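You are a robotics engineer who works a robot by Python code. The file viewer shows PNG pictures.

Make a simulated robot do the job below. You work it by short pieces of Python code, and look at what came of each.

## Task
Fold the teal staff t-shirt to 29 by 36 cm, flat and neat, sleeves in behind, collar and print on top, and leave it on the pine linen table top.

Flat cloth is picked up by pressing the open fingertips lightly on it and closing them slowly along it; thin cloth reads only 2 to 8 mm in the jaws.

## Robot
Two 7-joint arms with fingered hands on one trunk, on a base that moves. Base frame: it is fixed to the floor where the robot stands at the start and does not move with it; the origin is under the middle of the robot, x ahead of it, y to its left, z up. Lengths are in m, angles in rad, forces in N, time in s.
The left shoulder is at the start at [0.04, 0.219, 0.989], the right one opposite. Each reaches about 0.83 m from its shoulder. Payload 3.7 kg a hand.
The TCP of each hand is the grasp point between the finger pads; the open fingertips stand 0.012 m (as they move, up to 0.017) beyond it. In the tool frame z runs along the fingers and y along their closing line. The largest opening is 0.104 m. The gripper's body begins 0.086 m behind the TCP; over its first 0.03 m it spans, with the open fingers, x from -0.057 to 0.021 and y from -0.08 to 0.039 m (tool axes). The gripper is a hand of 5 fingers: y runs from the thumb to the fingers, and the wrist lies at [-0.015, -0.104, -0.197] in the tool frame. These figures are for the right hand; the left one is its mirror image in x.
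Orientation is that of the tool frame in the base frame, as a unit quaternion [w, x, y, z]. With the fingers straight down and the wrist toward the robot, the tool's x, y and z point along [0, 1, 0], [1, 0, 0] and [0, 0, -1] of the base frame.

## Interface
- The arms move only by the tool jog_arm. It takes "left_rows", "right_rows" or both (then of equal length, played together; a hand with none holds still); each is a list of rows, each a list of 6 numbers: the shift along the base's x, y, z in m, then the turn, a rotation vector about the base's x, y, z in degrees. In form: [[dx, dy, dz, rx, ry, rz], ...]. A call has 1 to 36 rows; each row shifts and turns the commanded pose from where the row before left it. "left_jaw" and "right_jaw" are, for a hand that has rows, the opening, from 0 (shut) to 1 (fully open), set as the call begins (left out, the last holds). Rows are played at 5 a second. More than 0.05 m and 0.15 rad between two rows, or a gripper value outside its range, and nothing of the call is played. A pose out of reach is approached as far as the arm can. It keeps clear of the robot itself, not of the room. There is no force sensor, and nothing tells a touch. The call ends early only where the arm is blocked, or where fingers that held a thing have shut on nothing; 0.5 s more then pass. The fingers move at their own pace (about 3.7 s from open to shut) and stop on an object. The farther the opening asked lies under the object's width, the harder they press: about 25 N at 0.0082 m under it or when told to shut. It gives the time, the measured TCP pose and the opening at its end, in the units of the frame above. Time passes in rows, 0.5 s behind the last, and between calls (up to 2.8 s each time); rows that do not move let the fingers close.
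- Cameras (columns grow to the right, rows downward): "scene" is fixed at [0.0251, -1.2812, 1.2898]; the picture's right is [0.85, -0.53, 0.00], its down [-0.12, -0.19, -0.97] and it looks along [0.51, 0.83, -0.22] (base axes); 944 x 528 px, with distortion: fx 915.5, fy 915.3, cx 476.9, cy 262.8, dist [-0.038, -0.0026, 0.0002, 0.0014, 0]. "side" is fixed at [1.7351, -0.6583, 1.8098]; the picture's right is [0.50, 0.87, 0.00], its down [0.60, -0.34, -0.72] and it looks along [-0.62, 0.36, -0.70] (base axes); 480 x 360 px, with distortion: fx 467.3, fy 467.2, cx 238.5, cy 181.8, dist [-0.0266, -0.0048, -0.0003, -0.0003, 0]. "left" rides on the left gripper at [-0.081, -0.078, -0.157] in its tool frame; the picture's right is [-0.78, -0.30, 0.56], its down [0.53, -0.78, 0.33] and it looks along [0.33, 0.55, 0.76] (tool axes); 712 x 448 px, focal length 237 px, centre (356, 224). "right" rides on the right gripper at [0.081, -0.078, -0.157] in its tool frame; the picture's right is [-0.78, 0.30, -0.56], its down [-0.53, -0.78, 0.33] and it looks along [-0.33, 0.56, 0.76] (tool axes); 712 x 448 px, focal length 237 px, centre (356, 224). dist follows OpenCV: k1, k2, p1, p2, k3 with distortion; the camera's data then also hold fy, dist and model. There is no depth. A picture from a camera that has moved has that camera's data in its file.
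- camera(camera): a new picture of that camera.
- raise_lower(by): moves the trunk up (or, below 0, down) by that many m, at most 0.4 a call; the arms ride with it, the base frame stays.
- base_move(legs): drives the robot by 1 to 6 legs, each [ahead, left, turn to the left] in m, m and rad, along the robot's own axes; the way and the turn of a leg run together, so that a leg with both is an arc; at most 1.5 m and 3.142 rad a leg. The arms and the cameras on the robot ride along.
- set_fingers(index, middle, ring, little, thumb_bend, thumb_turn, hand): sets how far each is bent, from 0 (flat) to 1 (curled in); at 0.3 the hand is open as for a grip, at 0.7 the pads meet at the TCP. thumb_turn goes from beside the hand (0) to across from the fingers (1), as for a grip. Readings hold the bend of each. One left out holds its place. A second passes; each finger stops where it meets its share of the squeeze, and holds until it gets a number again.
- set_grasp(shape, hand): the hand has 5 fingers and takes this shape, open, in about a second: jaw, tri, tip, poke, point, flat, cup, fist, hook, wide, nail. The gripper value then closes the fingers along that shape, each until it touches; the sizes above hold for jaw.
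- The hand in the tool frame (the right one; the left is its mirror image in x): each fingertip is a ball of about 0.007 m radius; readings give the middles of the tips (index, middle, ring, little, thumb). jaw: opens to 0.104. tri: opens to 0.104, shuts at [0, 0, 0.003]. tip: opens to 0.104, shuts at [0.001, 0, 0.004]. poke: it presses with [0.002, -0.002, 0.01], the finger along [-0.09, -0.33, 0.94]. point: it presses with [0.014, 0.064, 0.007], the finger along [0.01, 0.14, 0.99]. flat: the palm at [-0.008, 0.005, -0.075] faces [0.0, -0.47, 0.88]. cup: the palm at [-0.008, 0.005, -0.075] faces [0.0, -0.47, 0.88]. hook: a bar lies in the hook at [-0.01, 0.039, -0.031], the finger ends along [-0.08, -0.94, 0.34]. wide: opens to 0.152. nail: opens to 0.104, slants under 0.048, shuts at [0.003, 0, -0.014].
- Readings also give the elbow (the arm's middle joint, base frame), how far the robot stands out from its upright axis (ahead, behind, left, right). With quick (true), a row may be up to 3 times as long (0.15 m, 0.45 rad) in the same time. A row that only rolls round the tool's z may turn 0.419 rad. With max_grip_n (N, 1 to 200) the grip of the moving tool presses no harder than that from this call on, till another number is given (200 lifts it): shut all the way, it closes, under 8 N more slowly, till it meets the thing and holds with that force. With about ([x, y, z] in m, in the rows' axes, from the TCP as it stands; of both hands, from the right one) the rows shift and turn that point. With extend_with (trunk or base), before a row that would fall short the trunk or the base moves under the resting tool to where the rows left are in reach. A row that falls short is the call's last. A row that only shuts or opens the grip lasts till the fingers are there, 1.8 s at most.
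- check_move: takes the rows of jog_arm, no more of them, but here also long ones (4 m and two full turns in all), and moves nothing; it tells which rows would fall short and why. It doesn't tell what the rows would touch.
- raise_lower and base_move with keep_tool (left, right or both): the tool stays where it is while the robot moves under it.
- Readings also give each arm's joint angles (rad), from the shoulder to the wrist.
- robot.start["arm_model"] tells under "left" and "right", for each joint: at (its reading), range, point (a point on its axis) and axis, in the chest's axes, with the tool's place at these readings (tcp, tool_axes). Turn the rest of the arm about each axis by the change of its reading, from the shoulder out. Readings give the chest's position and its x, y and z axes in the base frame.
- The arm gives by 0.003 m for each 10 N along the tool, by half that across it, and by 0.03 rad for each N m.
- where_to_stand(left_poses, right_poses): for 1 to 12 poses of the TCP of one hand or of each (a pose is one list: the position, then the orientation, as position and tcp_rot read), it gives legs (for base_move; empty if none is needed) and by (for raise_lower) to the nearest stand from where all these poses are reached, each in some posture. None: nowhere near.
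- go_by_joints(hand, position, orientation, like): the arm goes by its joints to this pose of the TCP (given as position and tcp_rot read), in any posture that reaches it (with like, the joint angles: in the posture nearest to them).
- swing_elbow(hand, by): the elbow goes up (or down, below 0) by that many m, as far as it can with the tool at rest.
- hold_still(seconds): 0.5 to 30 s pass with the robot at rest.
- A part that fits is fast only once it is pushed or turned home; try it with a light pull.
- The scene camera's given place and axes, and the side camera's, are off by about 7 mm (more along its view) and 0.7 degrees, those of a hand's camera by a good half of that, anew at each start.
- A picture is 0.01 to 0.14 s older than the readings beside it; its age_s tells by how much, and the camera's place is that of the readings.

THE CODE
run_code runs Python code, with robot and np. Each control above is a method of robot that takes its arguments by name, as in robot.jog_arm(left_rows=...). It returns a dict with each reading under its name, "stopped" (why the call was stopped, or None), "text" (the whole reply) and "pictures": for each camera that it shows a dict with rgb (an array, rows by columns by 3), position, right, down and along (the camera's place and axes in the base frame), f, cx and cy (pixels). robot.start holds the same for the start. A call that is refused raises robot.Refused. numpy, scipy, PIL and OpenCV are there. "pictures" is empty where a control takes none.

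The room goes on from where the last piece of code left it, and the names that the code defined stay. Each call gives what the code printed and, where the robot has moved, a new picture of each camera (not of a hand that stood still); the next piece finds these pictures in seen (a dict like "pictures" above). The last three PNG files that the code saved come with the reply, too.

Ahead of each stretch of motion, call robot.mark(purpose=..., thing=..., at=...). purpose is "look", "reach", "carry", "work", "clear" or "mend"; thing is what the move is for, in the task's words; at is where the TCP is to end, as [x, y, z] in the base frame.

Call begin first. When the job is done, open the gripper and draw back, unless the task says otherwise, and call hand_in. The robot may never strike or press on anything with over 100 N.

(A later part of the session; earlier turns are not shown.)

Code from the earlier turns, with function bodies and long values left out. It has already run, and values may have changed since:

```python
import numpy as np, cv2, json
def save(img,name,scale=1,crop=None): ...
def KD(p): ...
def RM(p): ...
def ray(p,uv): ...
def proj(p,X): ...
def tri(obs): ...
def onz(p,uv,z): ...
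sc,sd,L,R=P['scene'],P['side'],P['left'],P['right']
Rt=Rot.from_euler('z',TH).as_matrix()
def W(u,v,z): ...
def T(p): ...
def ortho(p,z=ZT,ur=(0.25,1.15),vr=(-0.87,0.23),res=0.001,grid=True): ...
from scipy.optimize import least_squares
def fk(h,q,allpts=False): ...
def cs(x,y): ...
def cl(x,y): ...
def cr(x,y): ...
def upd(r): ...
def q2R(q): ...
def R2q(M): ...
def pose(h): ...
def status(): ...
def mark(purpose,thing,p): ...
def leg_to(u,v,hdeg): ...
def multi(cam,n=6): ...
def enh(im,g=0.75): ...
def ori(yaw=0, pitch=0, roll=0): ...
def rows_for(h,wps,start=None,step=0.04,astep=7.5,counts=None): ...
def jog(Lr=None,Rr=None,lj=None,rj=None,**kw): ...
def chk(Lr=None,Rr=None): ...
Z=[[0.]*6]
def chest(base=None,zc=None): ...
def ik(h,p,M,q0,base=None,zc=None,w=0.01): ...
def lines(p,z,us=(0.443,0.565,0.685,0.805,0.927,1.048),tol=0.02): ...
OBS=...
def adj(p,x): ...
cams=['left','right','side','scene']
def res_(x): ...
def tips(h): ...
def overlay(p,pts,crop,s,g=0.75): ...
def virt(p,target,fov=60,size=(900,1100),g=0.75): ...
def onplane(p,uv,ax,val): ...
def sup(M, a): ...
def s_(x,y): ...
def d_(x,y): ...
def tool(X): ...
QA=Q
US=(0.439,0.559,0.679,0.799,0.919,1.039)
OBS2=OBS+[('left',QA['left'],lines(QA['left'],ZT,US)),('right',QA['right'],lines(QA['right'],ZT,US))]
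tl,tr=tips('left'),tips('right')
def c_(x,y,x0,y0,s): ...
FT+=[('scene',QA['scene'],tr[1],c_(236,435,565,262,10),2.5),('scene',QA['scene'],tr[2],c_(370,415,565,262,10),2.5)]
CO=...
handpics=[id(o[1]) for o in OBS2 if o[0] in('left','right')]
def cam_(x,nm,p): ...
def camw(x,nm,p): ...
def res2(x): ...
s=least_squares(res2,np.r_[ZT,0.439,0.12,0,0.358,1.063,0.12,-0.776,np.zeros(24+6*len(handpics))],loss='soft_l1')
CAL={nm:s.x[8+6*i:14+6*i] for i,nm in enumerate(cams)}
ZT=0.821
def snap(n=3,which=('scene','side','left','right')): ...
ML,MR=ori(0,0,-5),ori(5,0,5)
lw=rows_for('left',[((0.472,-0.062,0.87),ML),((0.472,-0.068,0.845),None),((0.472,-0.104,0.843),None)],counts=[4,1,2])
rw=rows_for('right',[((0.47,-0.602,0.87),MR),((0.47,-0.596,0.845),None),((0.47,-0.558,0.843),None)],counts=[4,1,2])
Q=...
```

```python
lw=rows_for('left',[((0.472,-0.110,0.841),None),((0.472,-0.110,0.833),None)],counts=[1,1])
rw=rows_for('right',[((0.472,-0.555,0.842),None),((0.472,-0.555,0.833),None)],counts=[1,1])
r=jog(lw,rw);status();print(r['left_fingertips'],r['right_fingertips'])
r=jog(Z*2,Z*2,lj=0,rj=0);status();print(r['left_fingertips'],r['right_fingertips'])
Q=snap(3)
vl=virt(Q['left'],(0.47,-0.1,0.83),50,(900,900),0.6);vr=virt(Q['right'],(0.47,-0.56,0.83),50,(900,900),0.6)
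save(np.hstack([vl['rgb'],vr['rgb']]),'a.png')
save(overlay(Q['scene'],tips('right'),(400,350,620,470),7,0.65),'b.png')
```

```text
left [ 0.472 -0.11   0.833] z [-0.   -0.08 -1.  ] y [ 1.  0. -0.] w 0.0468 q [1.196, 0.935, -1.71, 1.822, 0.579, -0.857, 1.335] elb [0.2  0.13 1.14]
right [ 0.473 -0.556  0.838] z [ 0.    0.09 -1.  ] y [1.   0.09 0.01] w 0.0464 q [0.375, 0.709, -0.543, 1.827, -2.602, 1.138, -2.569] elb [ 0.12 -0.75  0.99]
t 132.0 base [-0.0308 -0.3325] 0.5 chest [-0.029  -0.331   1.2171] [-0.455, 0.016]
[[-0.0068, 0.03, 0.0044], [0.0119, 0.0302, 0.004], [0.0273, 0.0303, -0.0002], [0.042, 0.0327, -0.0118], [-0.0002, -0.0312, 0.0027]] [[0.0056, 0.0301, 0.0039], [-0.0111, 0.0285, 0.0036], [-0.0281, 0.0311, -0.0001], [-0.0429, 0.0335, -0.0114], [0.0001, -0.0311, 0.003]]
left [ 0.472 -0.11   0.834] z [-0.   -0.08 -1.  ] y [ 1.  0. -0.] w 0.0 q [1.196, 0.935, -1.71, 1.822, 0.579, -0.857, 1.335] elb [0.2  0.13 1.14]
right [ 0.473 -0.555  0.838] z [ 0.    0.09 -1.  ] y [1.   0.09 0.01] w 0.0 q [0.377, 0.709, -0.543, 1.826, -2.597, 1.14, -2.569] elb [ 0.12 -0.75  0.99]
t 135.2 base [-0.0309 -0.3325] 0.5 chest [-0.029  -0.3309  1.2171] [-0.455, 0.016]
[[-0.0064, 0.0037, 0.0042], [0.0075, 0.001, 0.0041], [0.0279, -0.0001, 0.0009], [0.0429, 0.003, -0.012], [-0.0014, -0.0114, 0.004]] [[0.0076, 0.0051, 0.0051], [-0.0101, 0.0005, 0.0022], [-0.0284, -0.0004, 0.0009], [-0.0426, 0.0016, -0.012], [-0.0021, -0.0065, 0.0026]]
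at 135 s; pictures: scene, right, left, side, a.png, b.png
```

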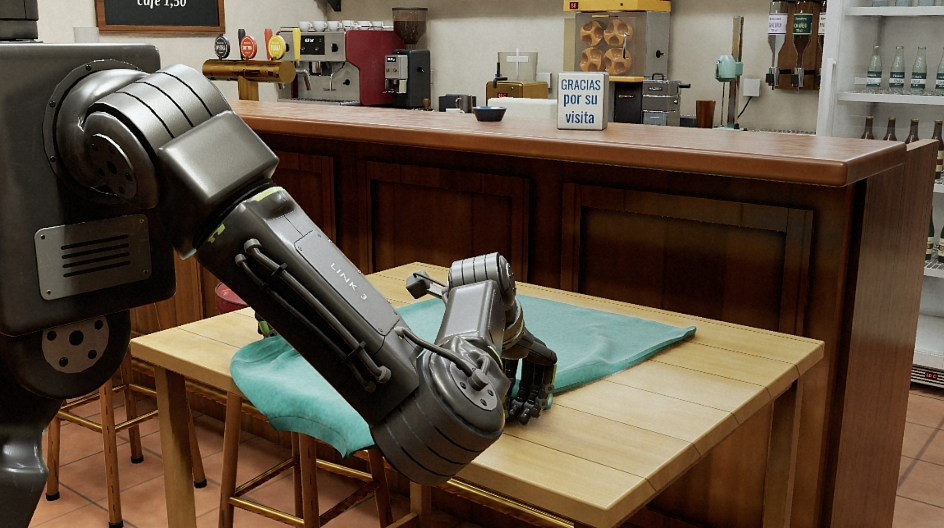

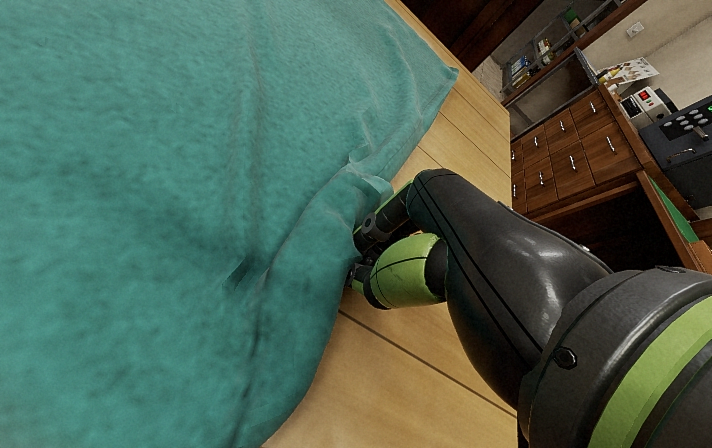

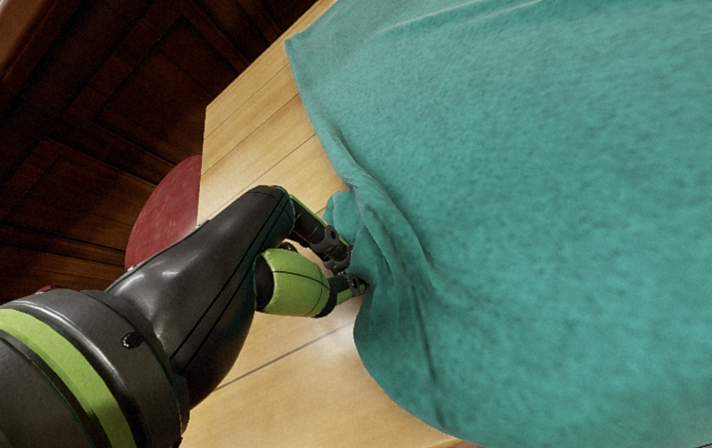

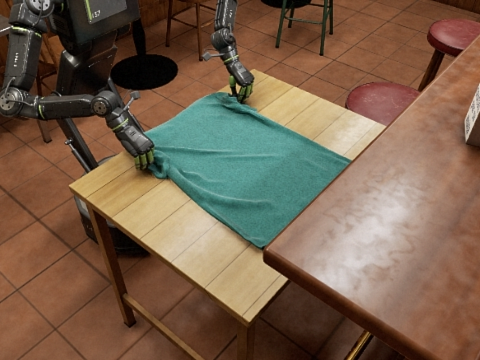

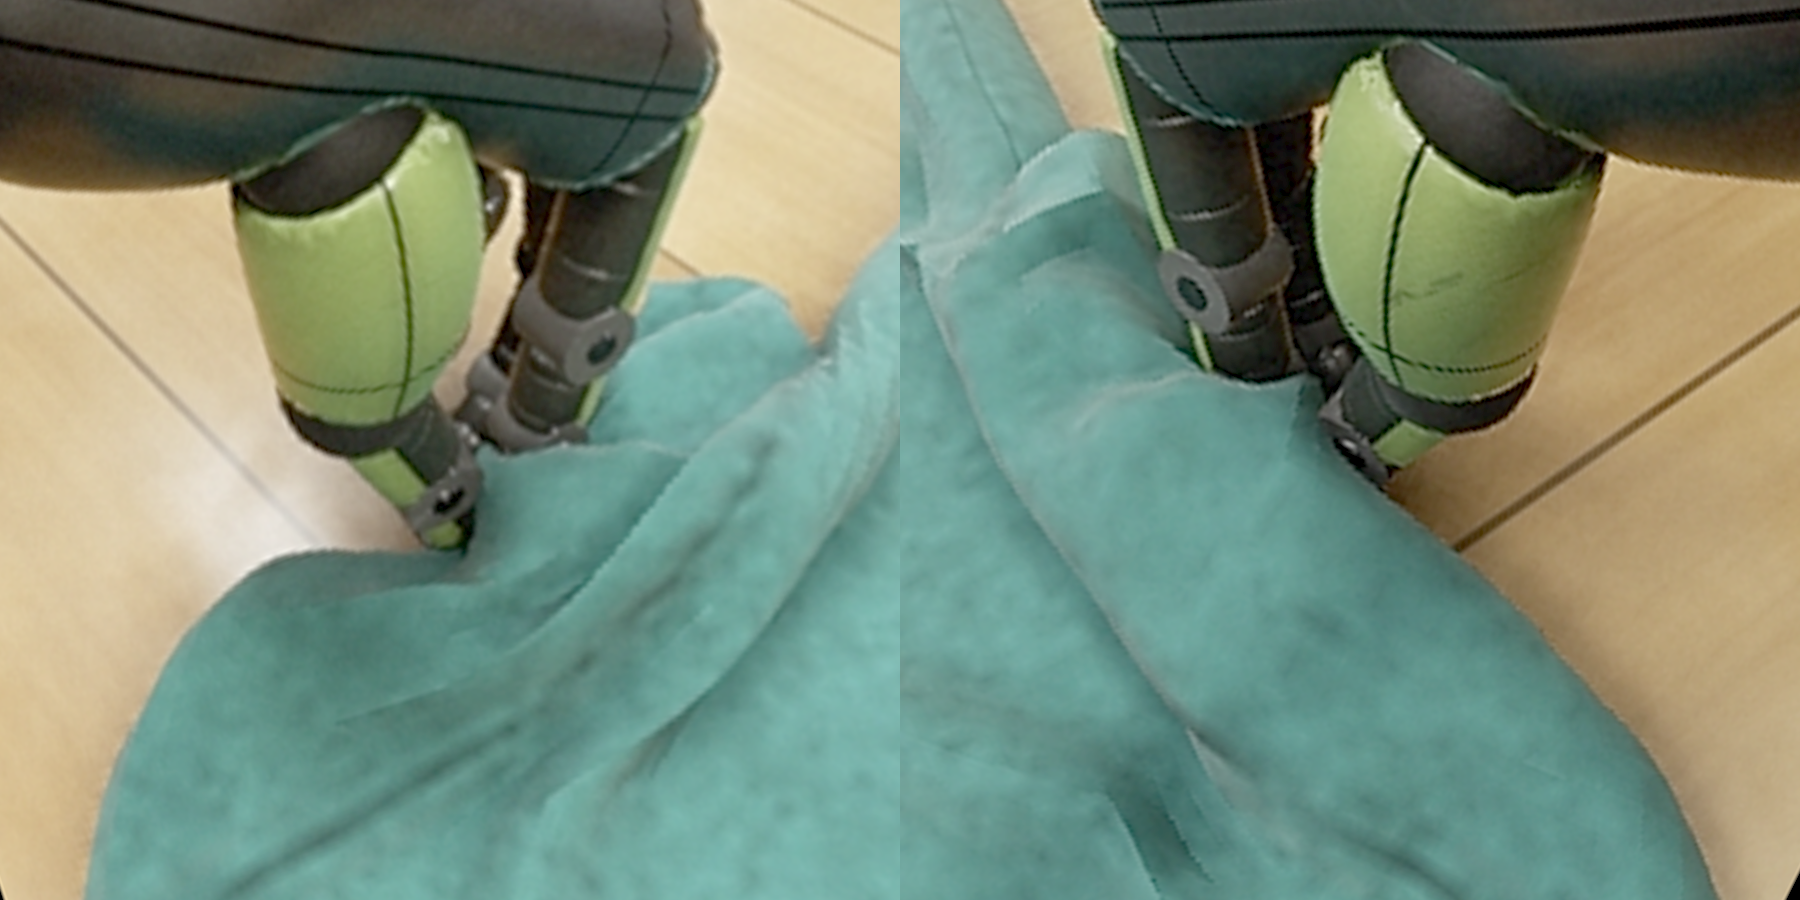

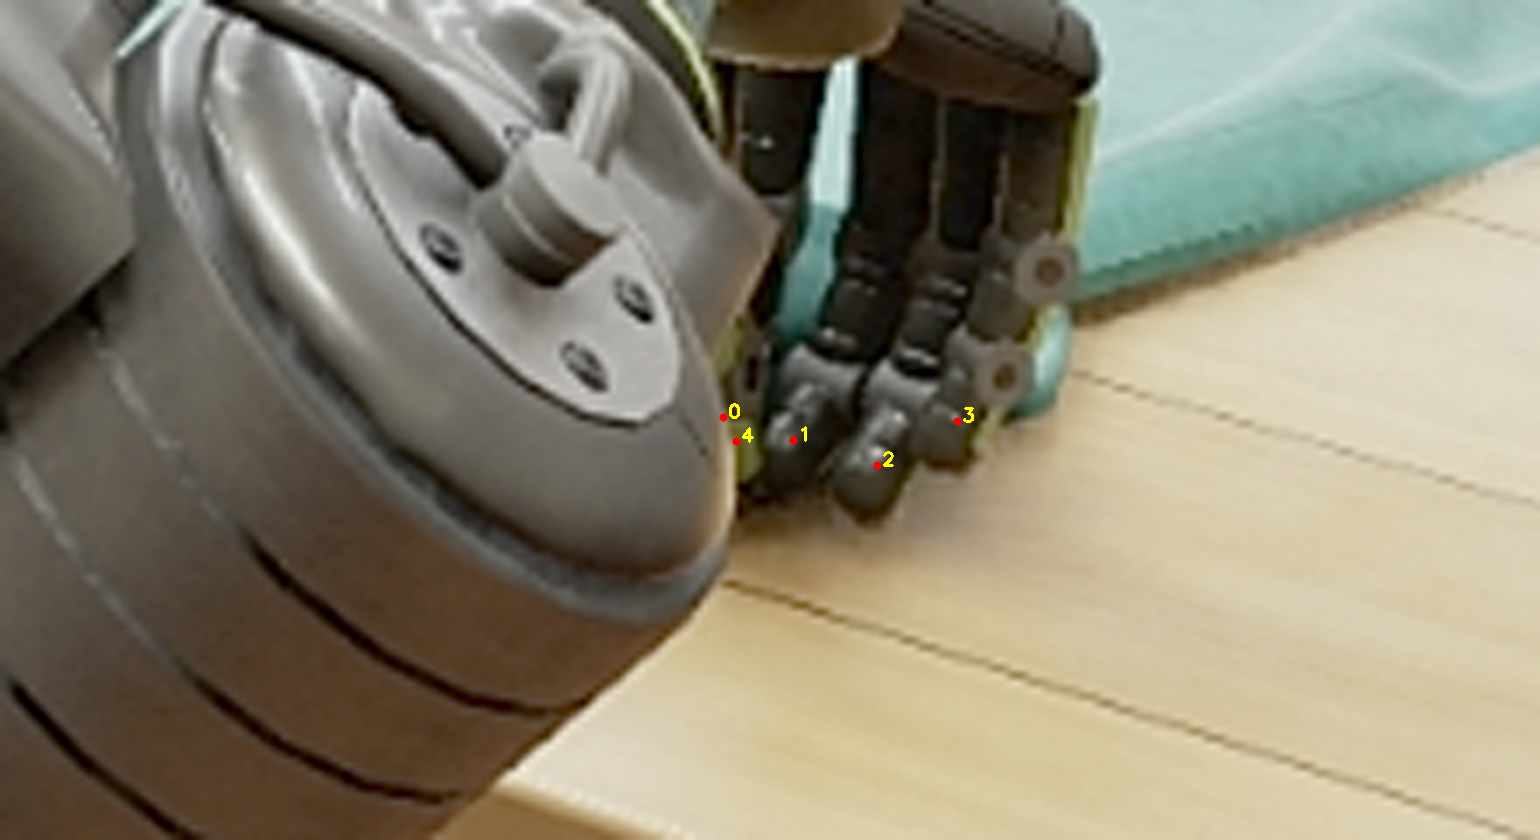

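```python
mark('work','sleeves of the t-shirt',(0.465,-0.68,0.85))
lw=rows_for('left',[((0.472,-0.10,0.848),None),((0.47,-0.05,0.856),None)],counts=[1,3])
rw=rows_for('right',[((0.472,-0.565,0.857),None),((0.47,-0.617,0.865),None)],counts=[1,3])
r=jog(lw,rw);status();print(r['left_fingertips'],r['right_fingertips'])
Q=snap(3)
vl=virt(Q['left'],(0.47,-0.1,0.83),60,(900,900),0.6);vr=virt(Q['right'],(0.47,-0.56,0.83),60,(900,900),0.6)
save(np.hstack([vl['rgb'],vr['rgb']]),'a.png')
save(ortho(Q['side'],ZT+0.006),'b.png')
```

```text
left [ 0.47  -0.05   0.856] z [-0.   -0.09 -1.  ] y [ 1.  0. -0.] w 0.0 q [1.265, 1.089, -1.738, 1.831, 0.709, -0.754, 1.18] elb [0.16 0.16 1.17]
right [ 0.469 -0.617  0.86 ] z [-0.01  0.09 -1.  ] y [1.   0.09 0.  ] w 0.0 q [0.353, 0.869, -0.464, 1.827, -2.412, 1.093, -2.656] elb [ 0.1  -0.79  1.03]
t 136.5 base [-0.0308 -0.3325] 0.5 chest [-0.0284 -0.3312  1.2186] [-0.455, 0.016]
[[-0.0064, 0.0037, 0.0042], [0.0075, 0.001, 0.0041], [0.0279, -0.0001, 0.0009], [0.0429, 0.003, -0.012], [-0.0014, -0.0114, 0.004]] [[0.0071, 0.0052, 0.0044], [-0.0101, 0.0005, 0.0022], [-0.0284, -0.0004, 0.0009], [-0.0426, 0.0016, -0.012], [-0.0033, -0.0061, 0.0027]]
at 137 s; pictures: scene, right, left, side, a.png, b.png
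```

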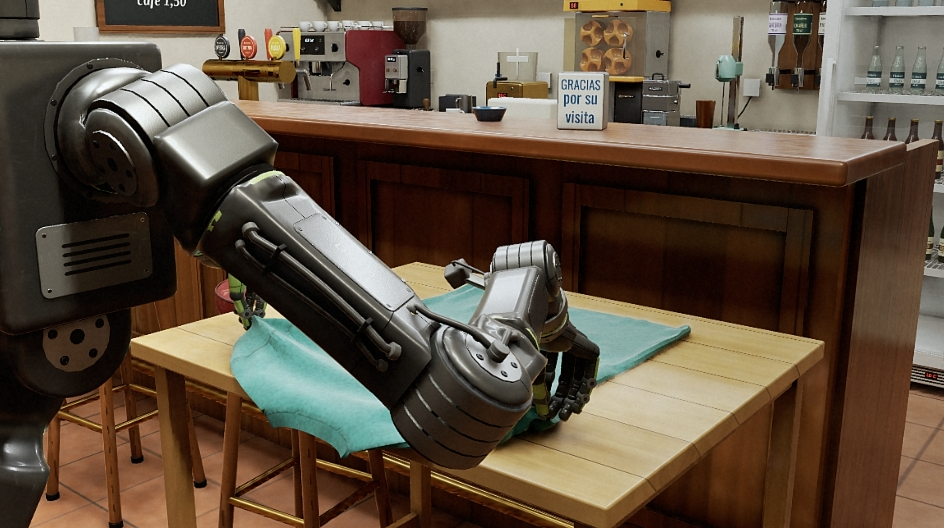

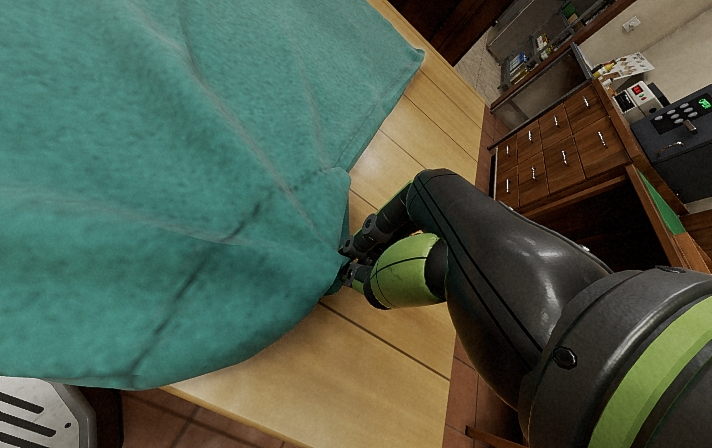

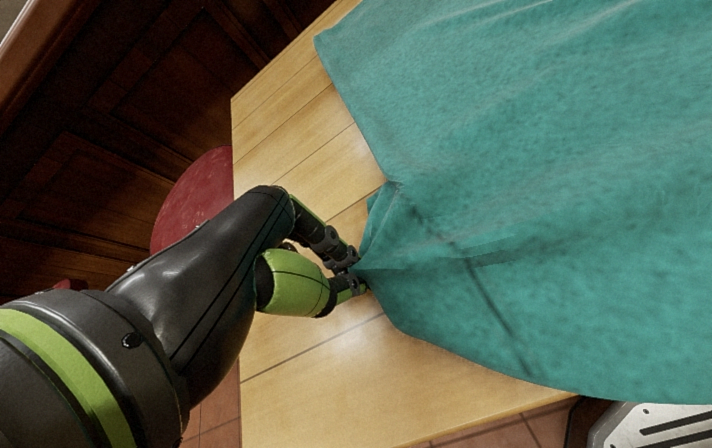

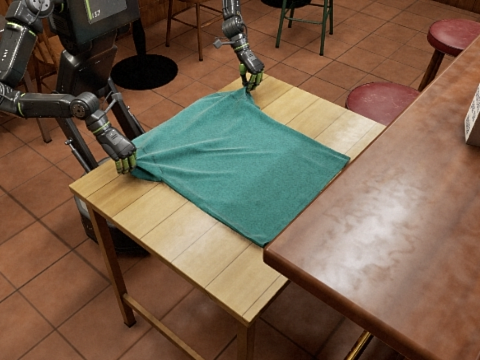

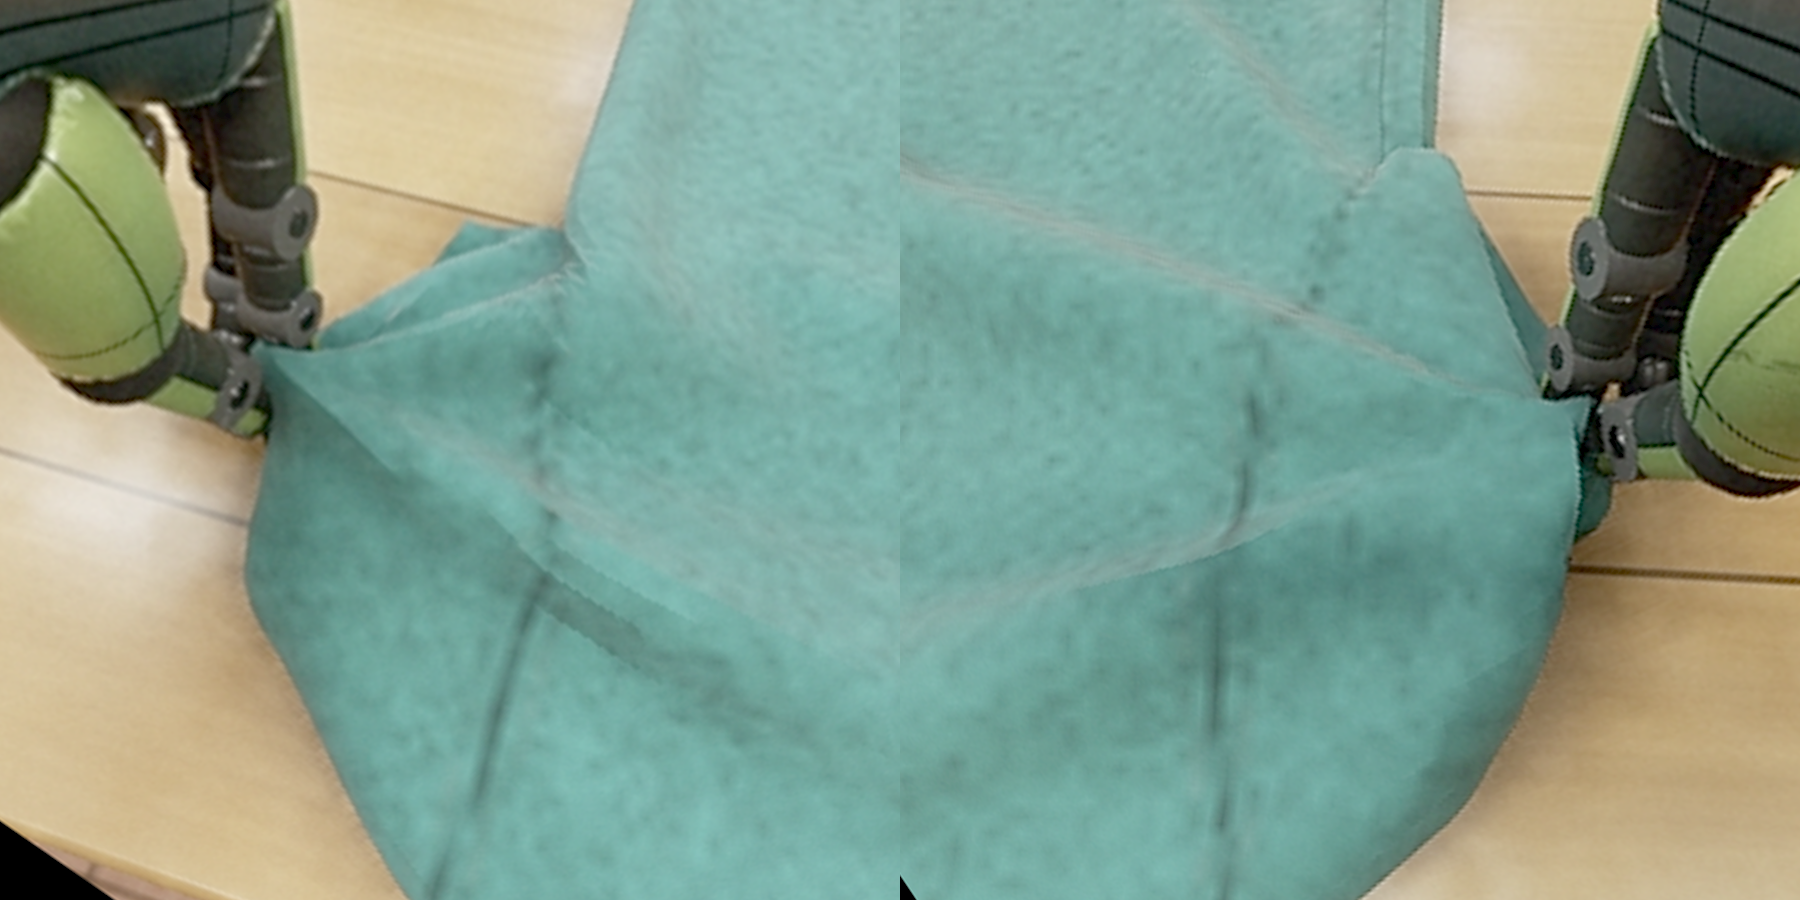

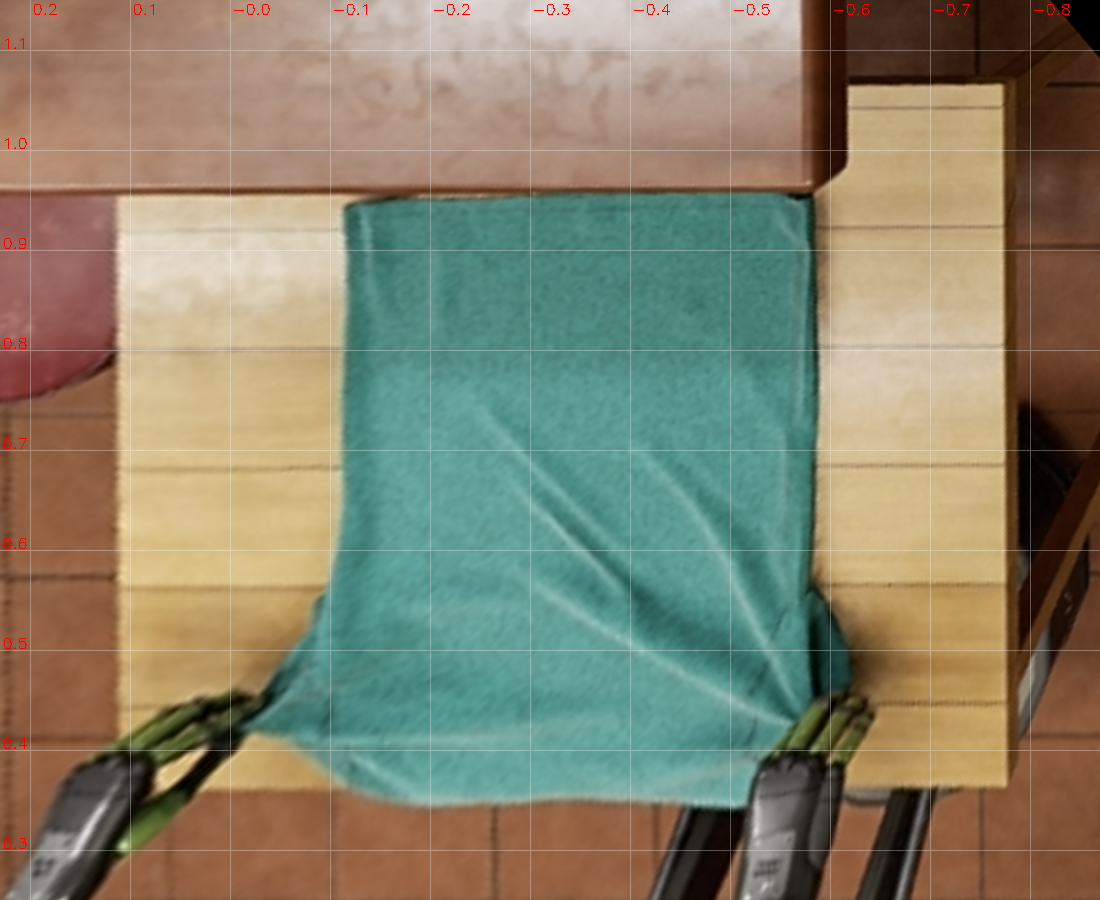

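```python
Q=snap(6)
save(np.hstack([overlay(Q['side'],np.zeros((1,3)),(210,65,290,125),11,0.65),overlay(Q['side'],np.zeros((1,3)),(105,135,185,195),11,0.65)]),'a.png')
save(np.hstack([overlay(Q['scene'],np.zeros((1,3)),(210,290,320,370),7,0.65),overlay(Q['scene'],np.zeros((1,3)),(490,370,620,450),7,0.65)]),'b.png')
save(np.hstack([overlay(Q['left'],np.zeros((1,3)),(310,160,450,350),6,0.6),overlay(Q['right'],np.zeros((1,3)),(260,150,400,340),6,0.6)]),'c.png')
```

```text
at 137 s; pictures: a.png, b.png, c.png
```

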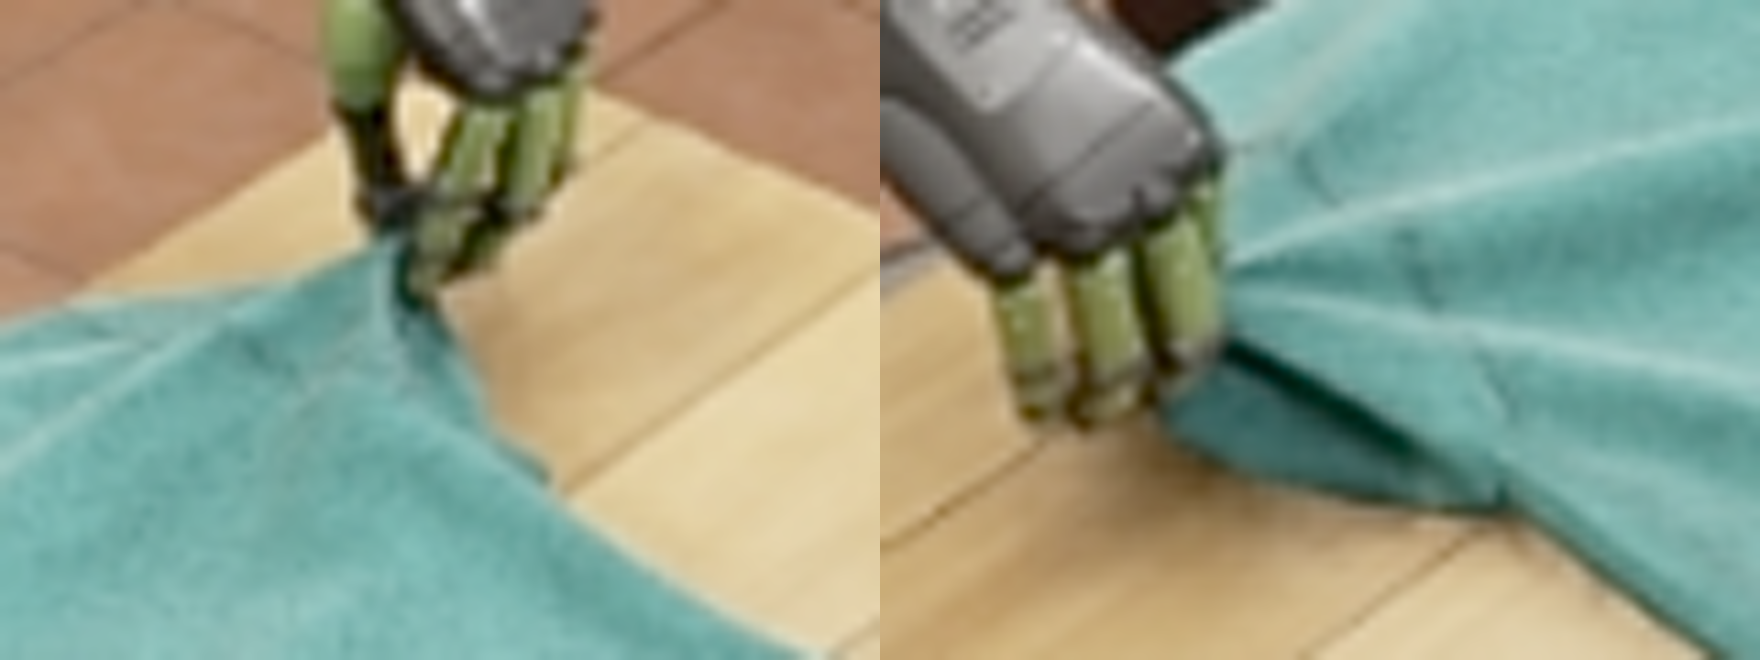

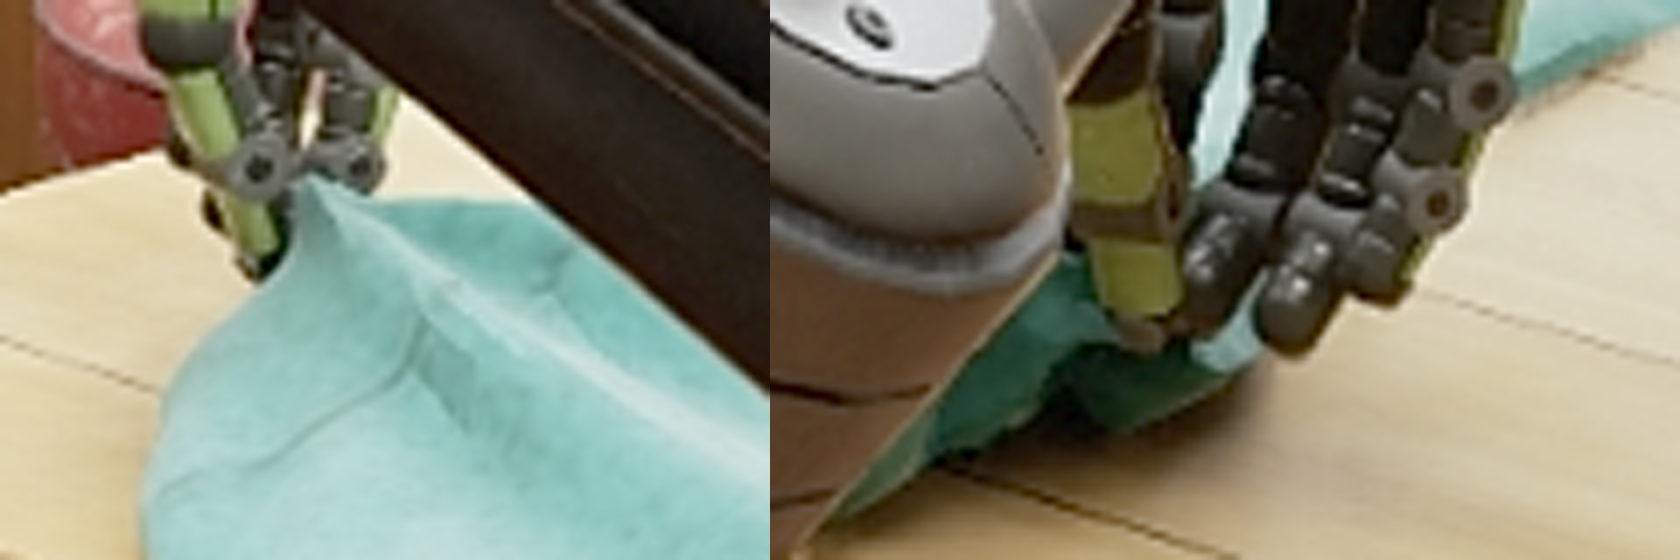

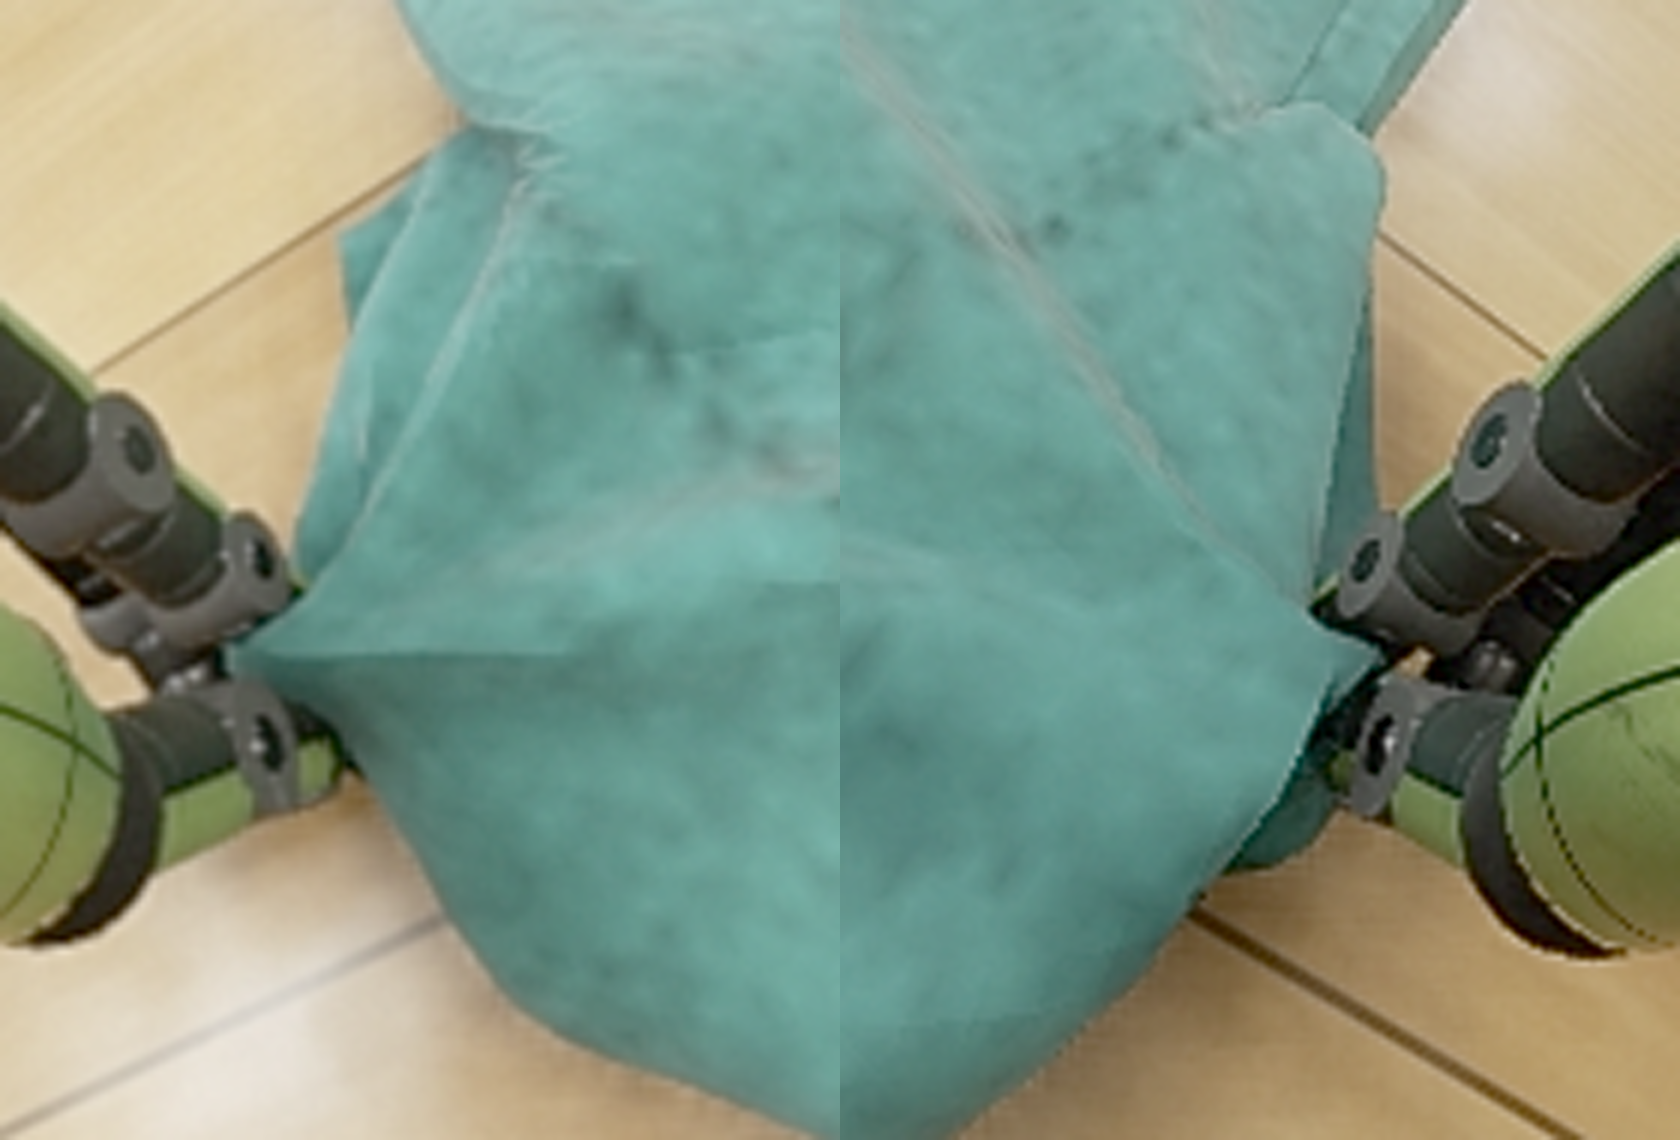

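```python
mark('mend','sleeves of the t-shirt',(0.48,-0.605,0.846))
lw=rows_for('left',[((0.48,-0.06,0.841),None)],counts=[2]);rw=rows_for('right',[((0.48,-0.607,0.846),None)],counts=[2])
r=jog(lw+Z,rw+Z,lj=0.45,rj=0.45);status()
Q=snap(4)
save(np.hstack([overlay(Q['side'],np.zeros((1,3)),(210,65,290,125),11,0.65),overlay(Q['side'],np.zeros((1,3)),(105,135,185,195),11,0.65)]),'a.png')
save(np.hstack([overlay(Q['scene'],np.zeros((1,3)),(210,290,320,370),7,0.65),overlay(Q['scene'],np.zeros((1,3)),(490,370,620,450),7,0.65)]),'b.png')
save(np.hstack([overlay(Q['left'],np.zeros((1,3)),(310,160,450,350),6,0.6),overlay(Q['right'],np.zeros((1,3)),(260,150,400,340),6,0.6)]),'c.png')
```

```text
left [ 0.479 -0.061  0.841] z [-0.   -0.08 -1.  ] y [ 1.  0. -0.] w 0.045 q [1.232, 1.03, -1.731, 1.777, 0.677, -0.745, 1.208] elb [0.17 0.15 1.16]
right [ 0.48  -0.607  0.846] z [-0.01  0.09 -1.  ] y [1.   0.09 0.  ] w 0.0466 q [0.38, 0.817, -0.499, 1.772, -2.45, 1.075, -2.663] elb [ 0.11 -0.77  1.02]
t 138.1 base [-0.0308 -0.3325] 0.5 chest [-0.0283 -0.3313  1.2186] [-0.455, 0.016]
at 139 s; pictures: scene, right, left, side, a.png, b.png, c.png
```

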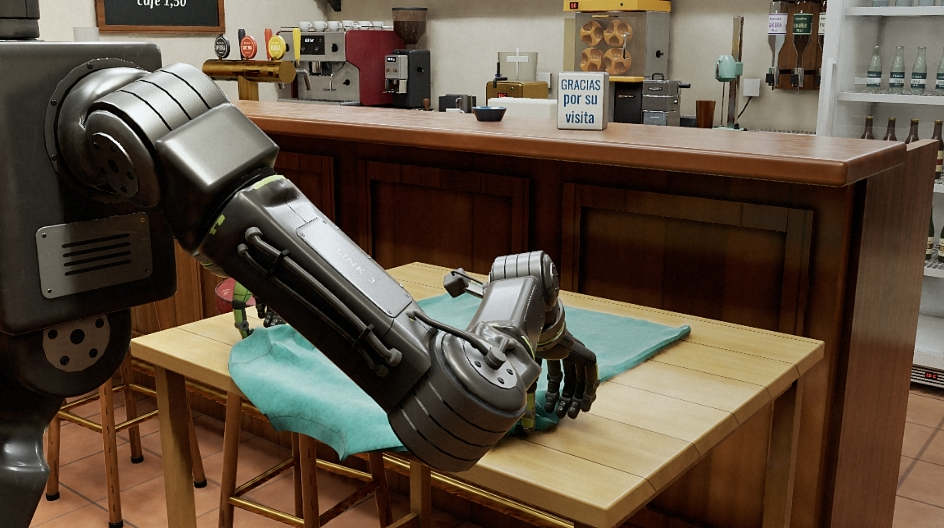

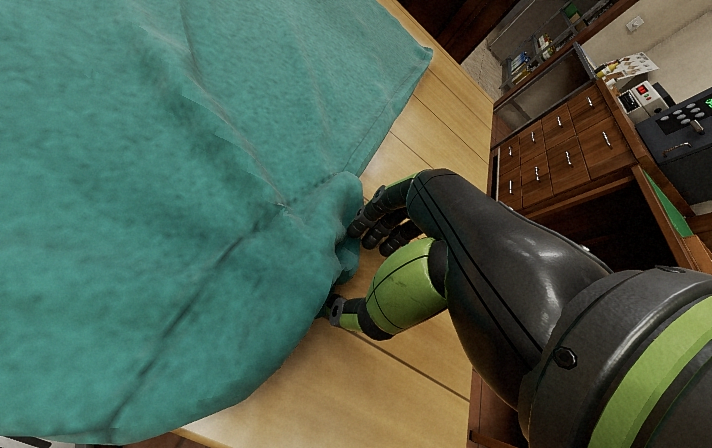

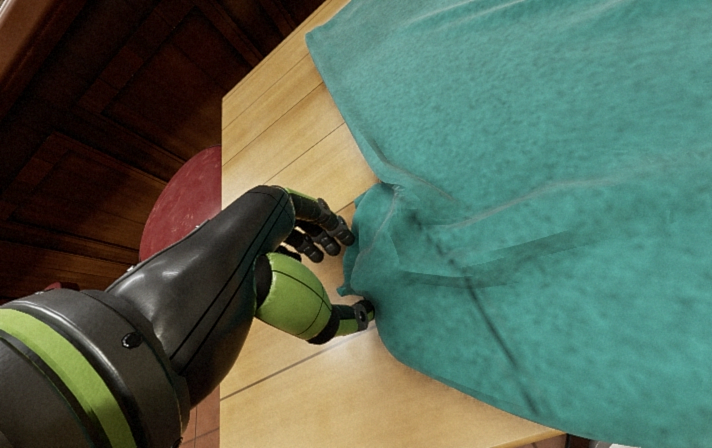

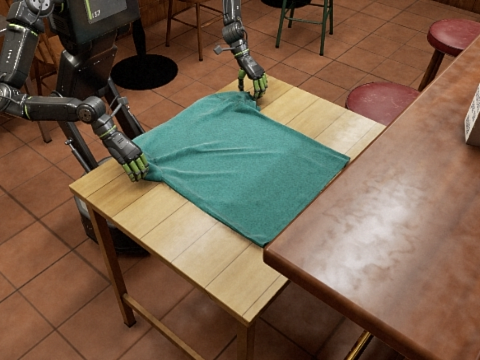

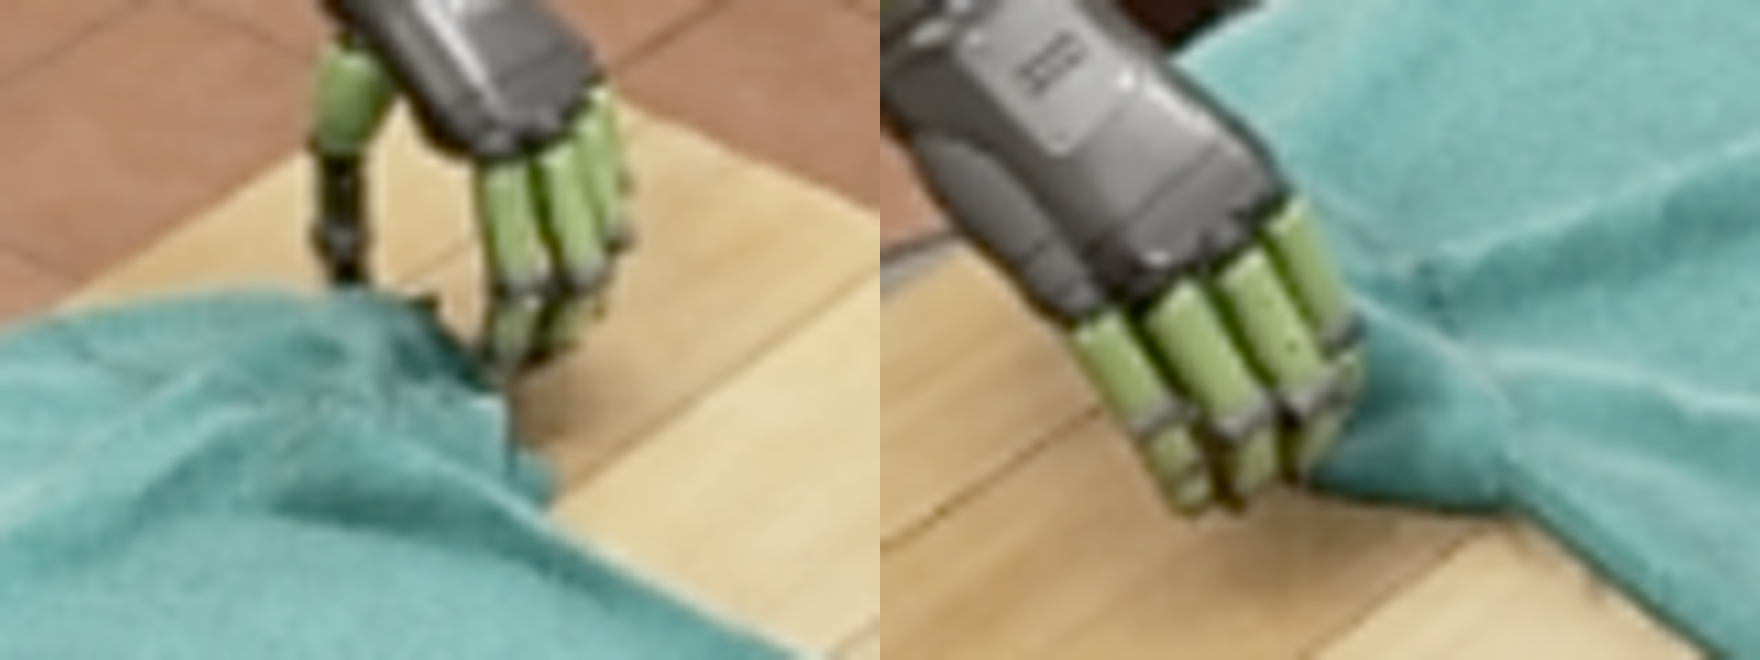

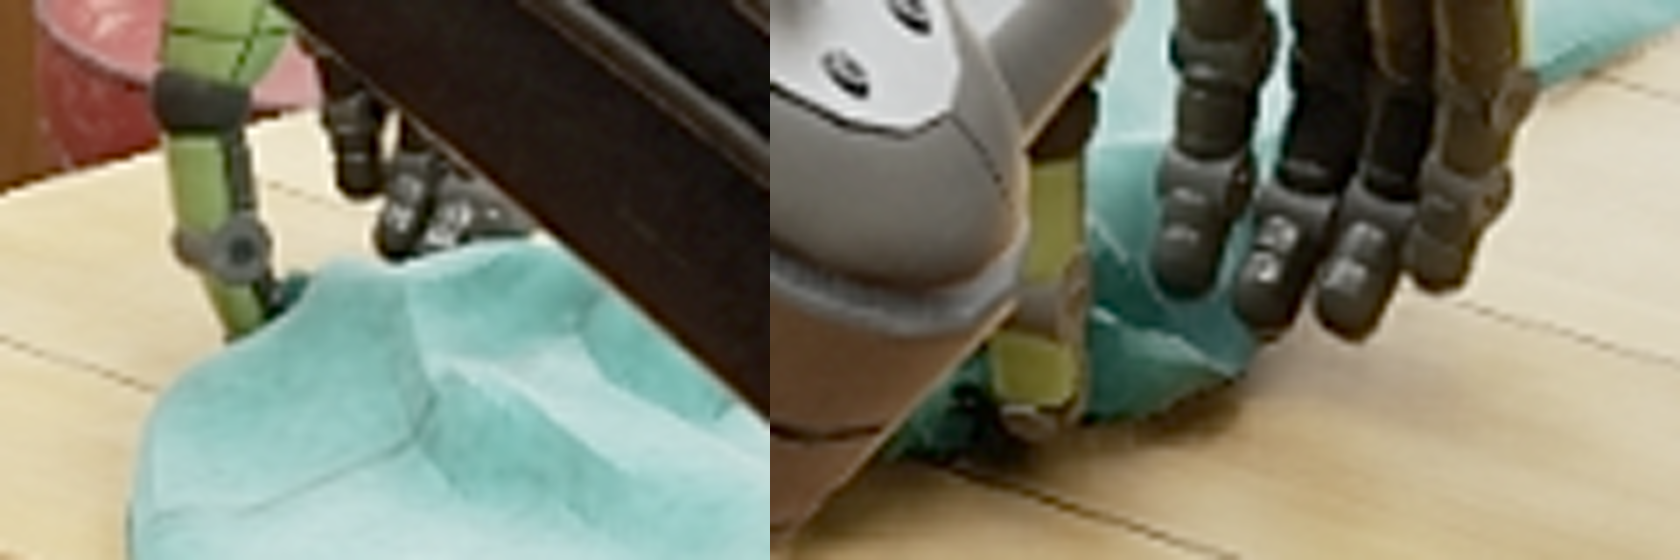

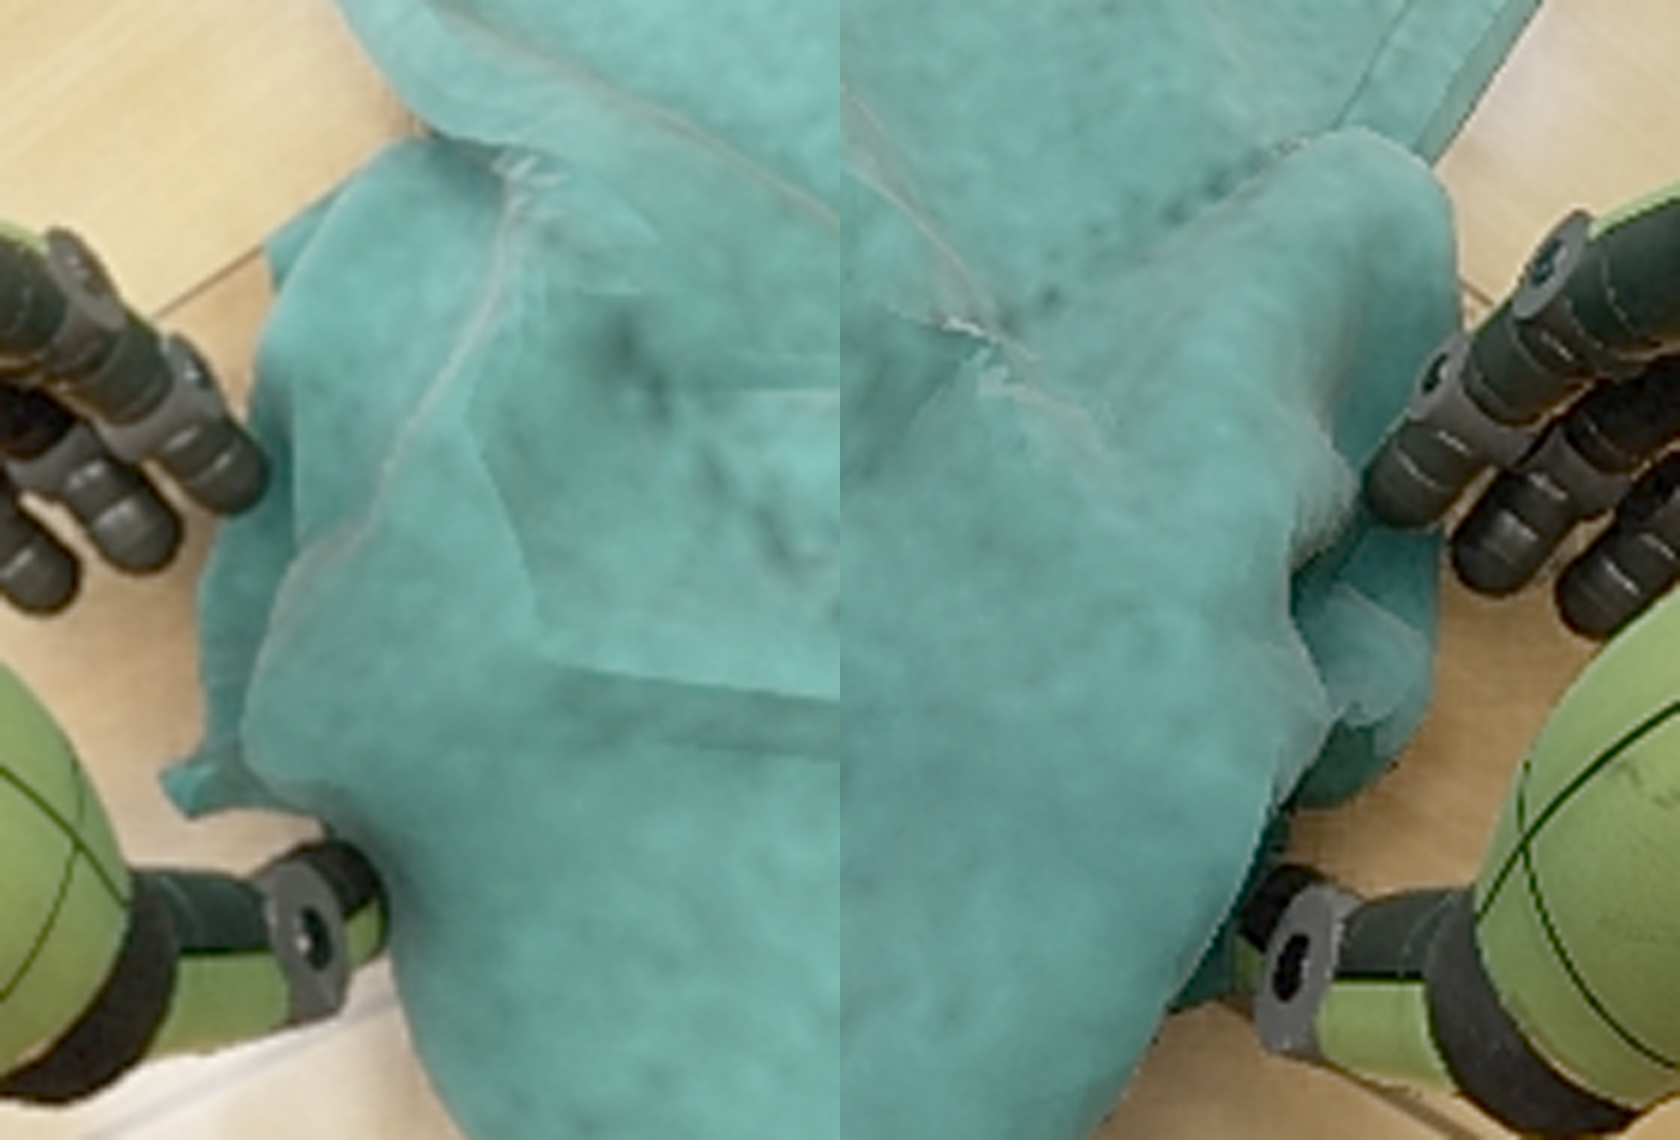

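```python
def ortho_mark(p,z,ur,vr,res,pts,g=0.65,step=0.02):
    im=enh(ortho(p,z,ur,vr,res,False),g);ov=im.copy()
    for u in np.arange(np.ceil(ur[0]/step)*step,ur[1],step):
        rr=int(round((ur[1]-u)/res));cv2.line(ov,(0,rr),(im.shape[1],rr),(255,255,255),1)
    for v in np.arange(np.ceil(vr[0]/step)*step,vr[1],step):
        c=int(round((vr[1]-v)/res));cv2.line(ov,(c,0),(c,im.shape[0]),(255,255,255),1)
    im=cv2.addWeighted(im,0.72,ov,0.28,0)
    for u in np.arange(np.ceil(ur[0]/step)*step,ur[1],step): cv2.putText(im,'%.2f'%u,(2,int(round((ur[1]-u)/res))-2),0,0.45,(200,0,0),1)
    for v in np.arange(np.ceil(vr[0]/step)*step,vr[1],step): cv2.putText(im,'%.2f'%v,(int(round((vr[1]-v)/res))+2,14),0,0.45,(200,0,0),1)
    for X in pts:
        cv2.circle(im,(int((vr[1]-X[1])/res),int((ur[1]-X[0])/res)),int(0.007/res),(255,0,0),2)
    return im
save(np.hstack([ortho_mark(Q['left'],ZT+0.004,(0.38,0.60),(-0.18,0.0),0.0002,[T(x) for x in tips('left')]),ortho_mark(Q['right'],ZT+0.004,(0.38,0.60),(-0.67,-0.49),0.0002,[T(x) for x in tips('right')])]),'a.png')
for x,y in [(895,450),(1000,455),(1090,422),(1170,415),(1250,370)]: print(T(onz(Q['scene'],c_(x-770,y,490,370,7),ZT+0.003)))
```

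```text
[ 0.4364 -0.5847  0.824 ]
[ 0.4461 -0.6004  0.824 ]
[ 0.4678 -0.6047  0.824 ]
[ 0.4792 -0.6141  0.824 ]
[ 0.505  -0.6142  0.824 ]
at 139 s; pictures: a.png
```

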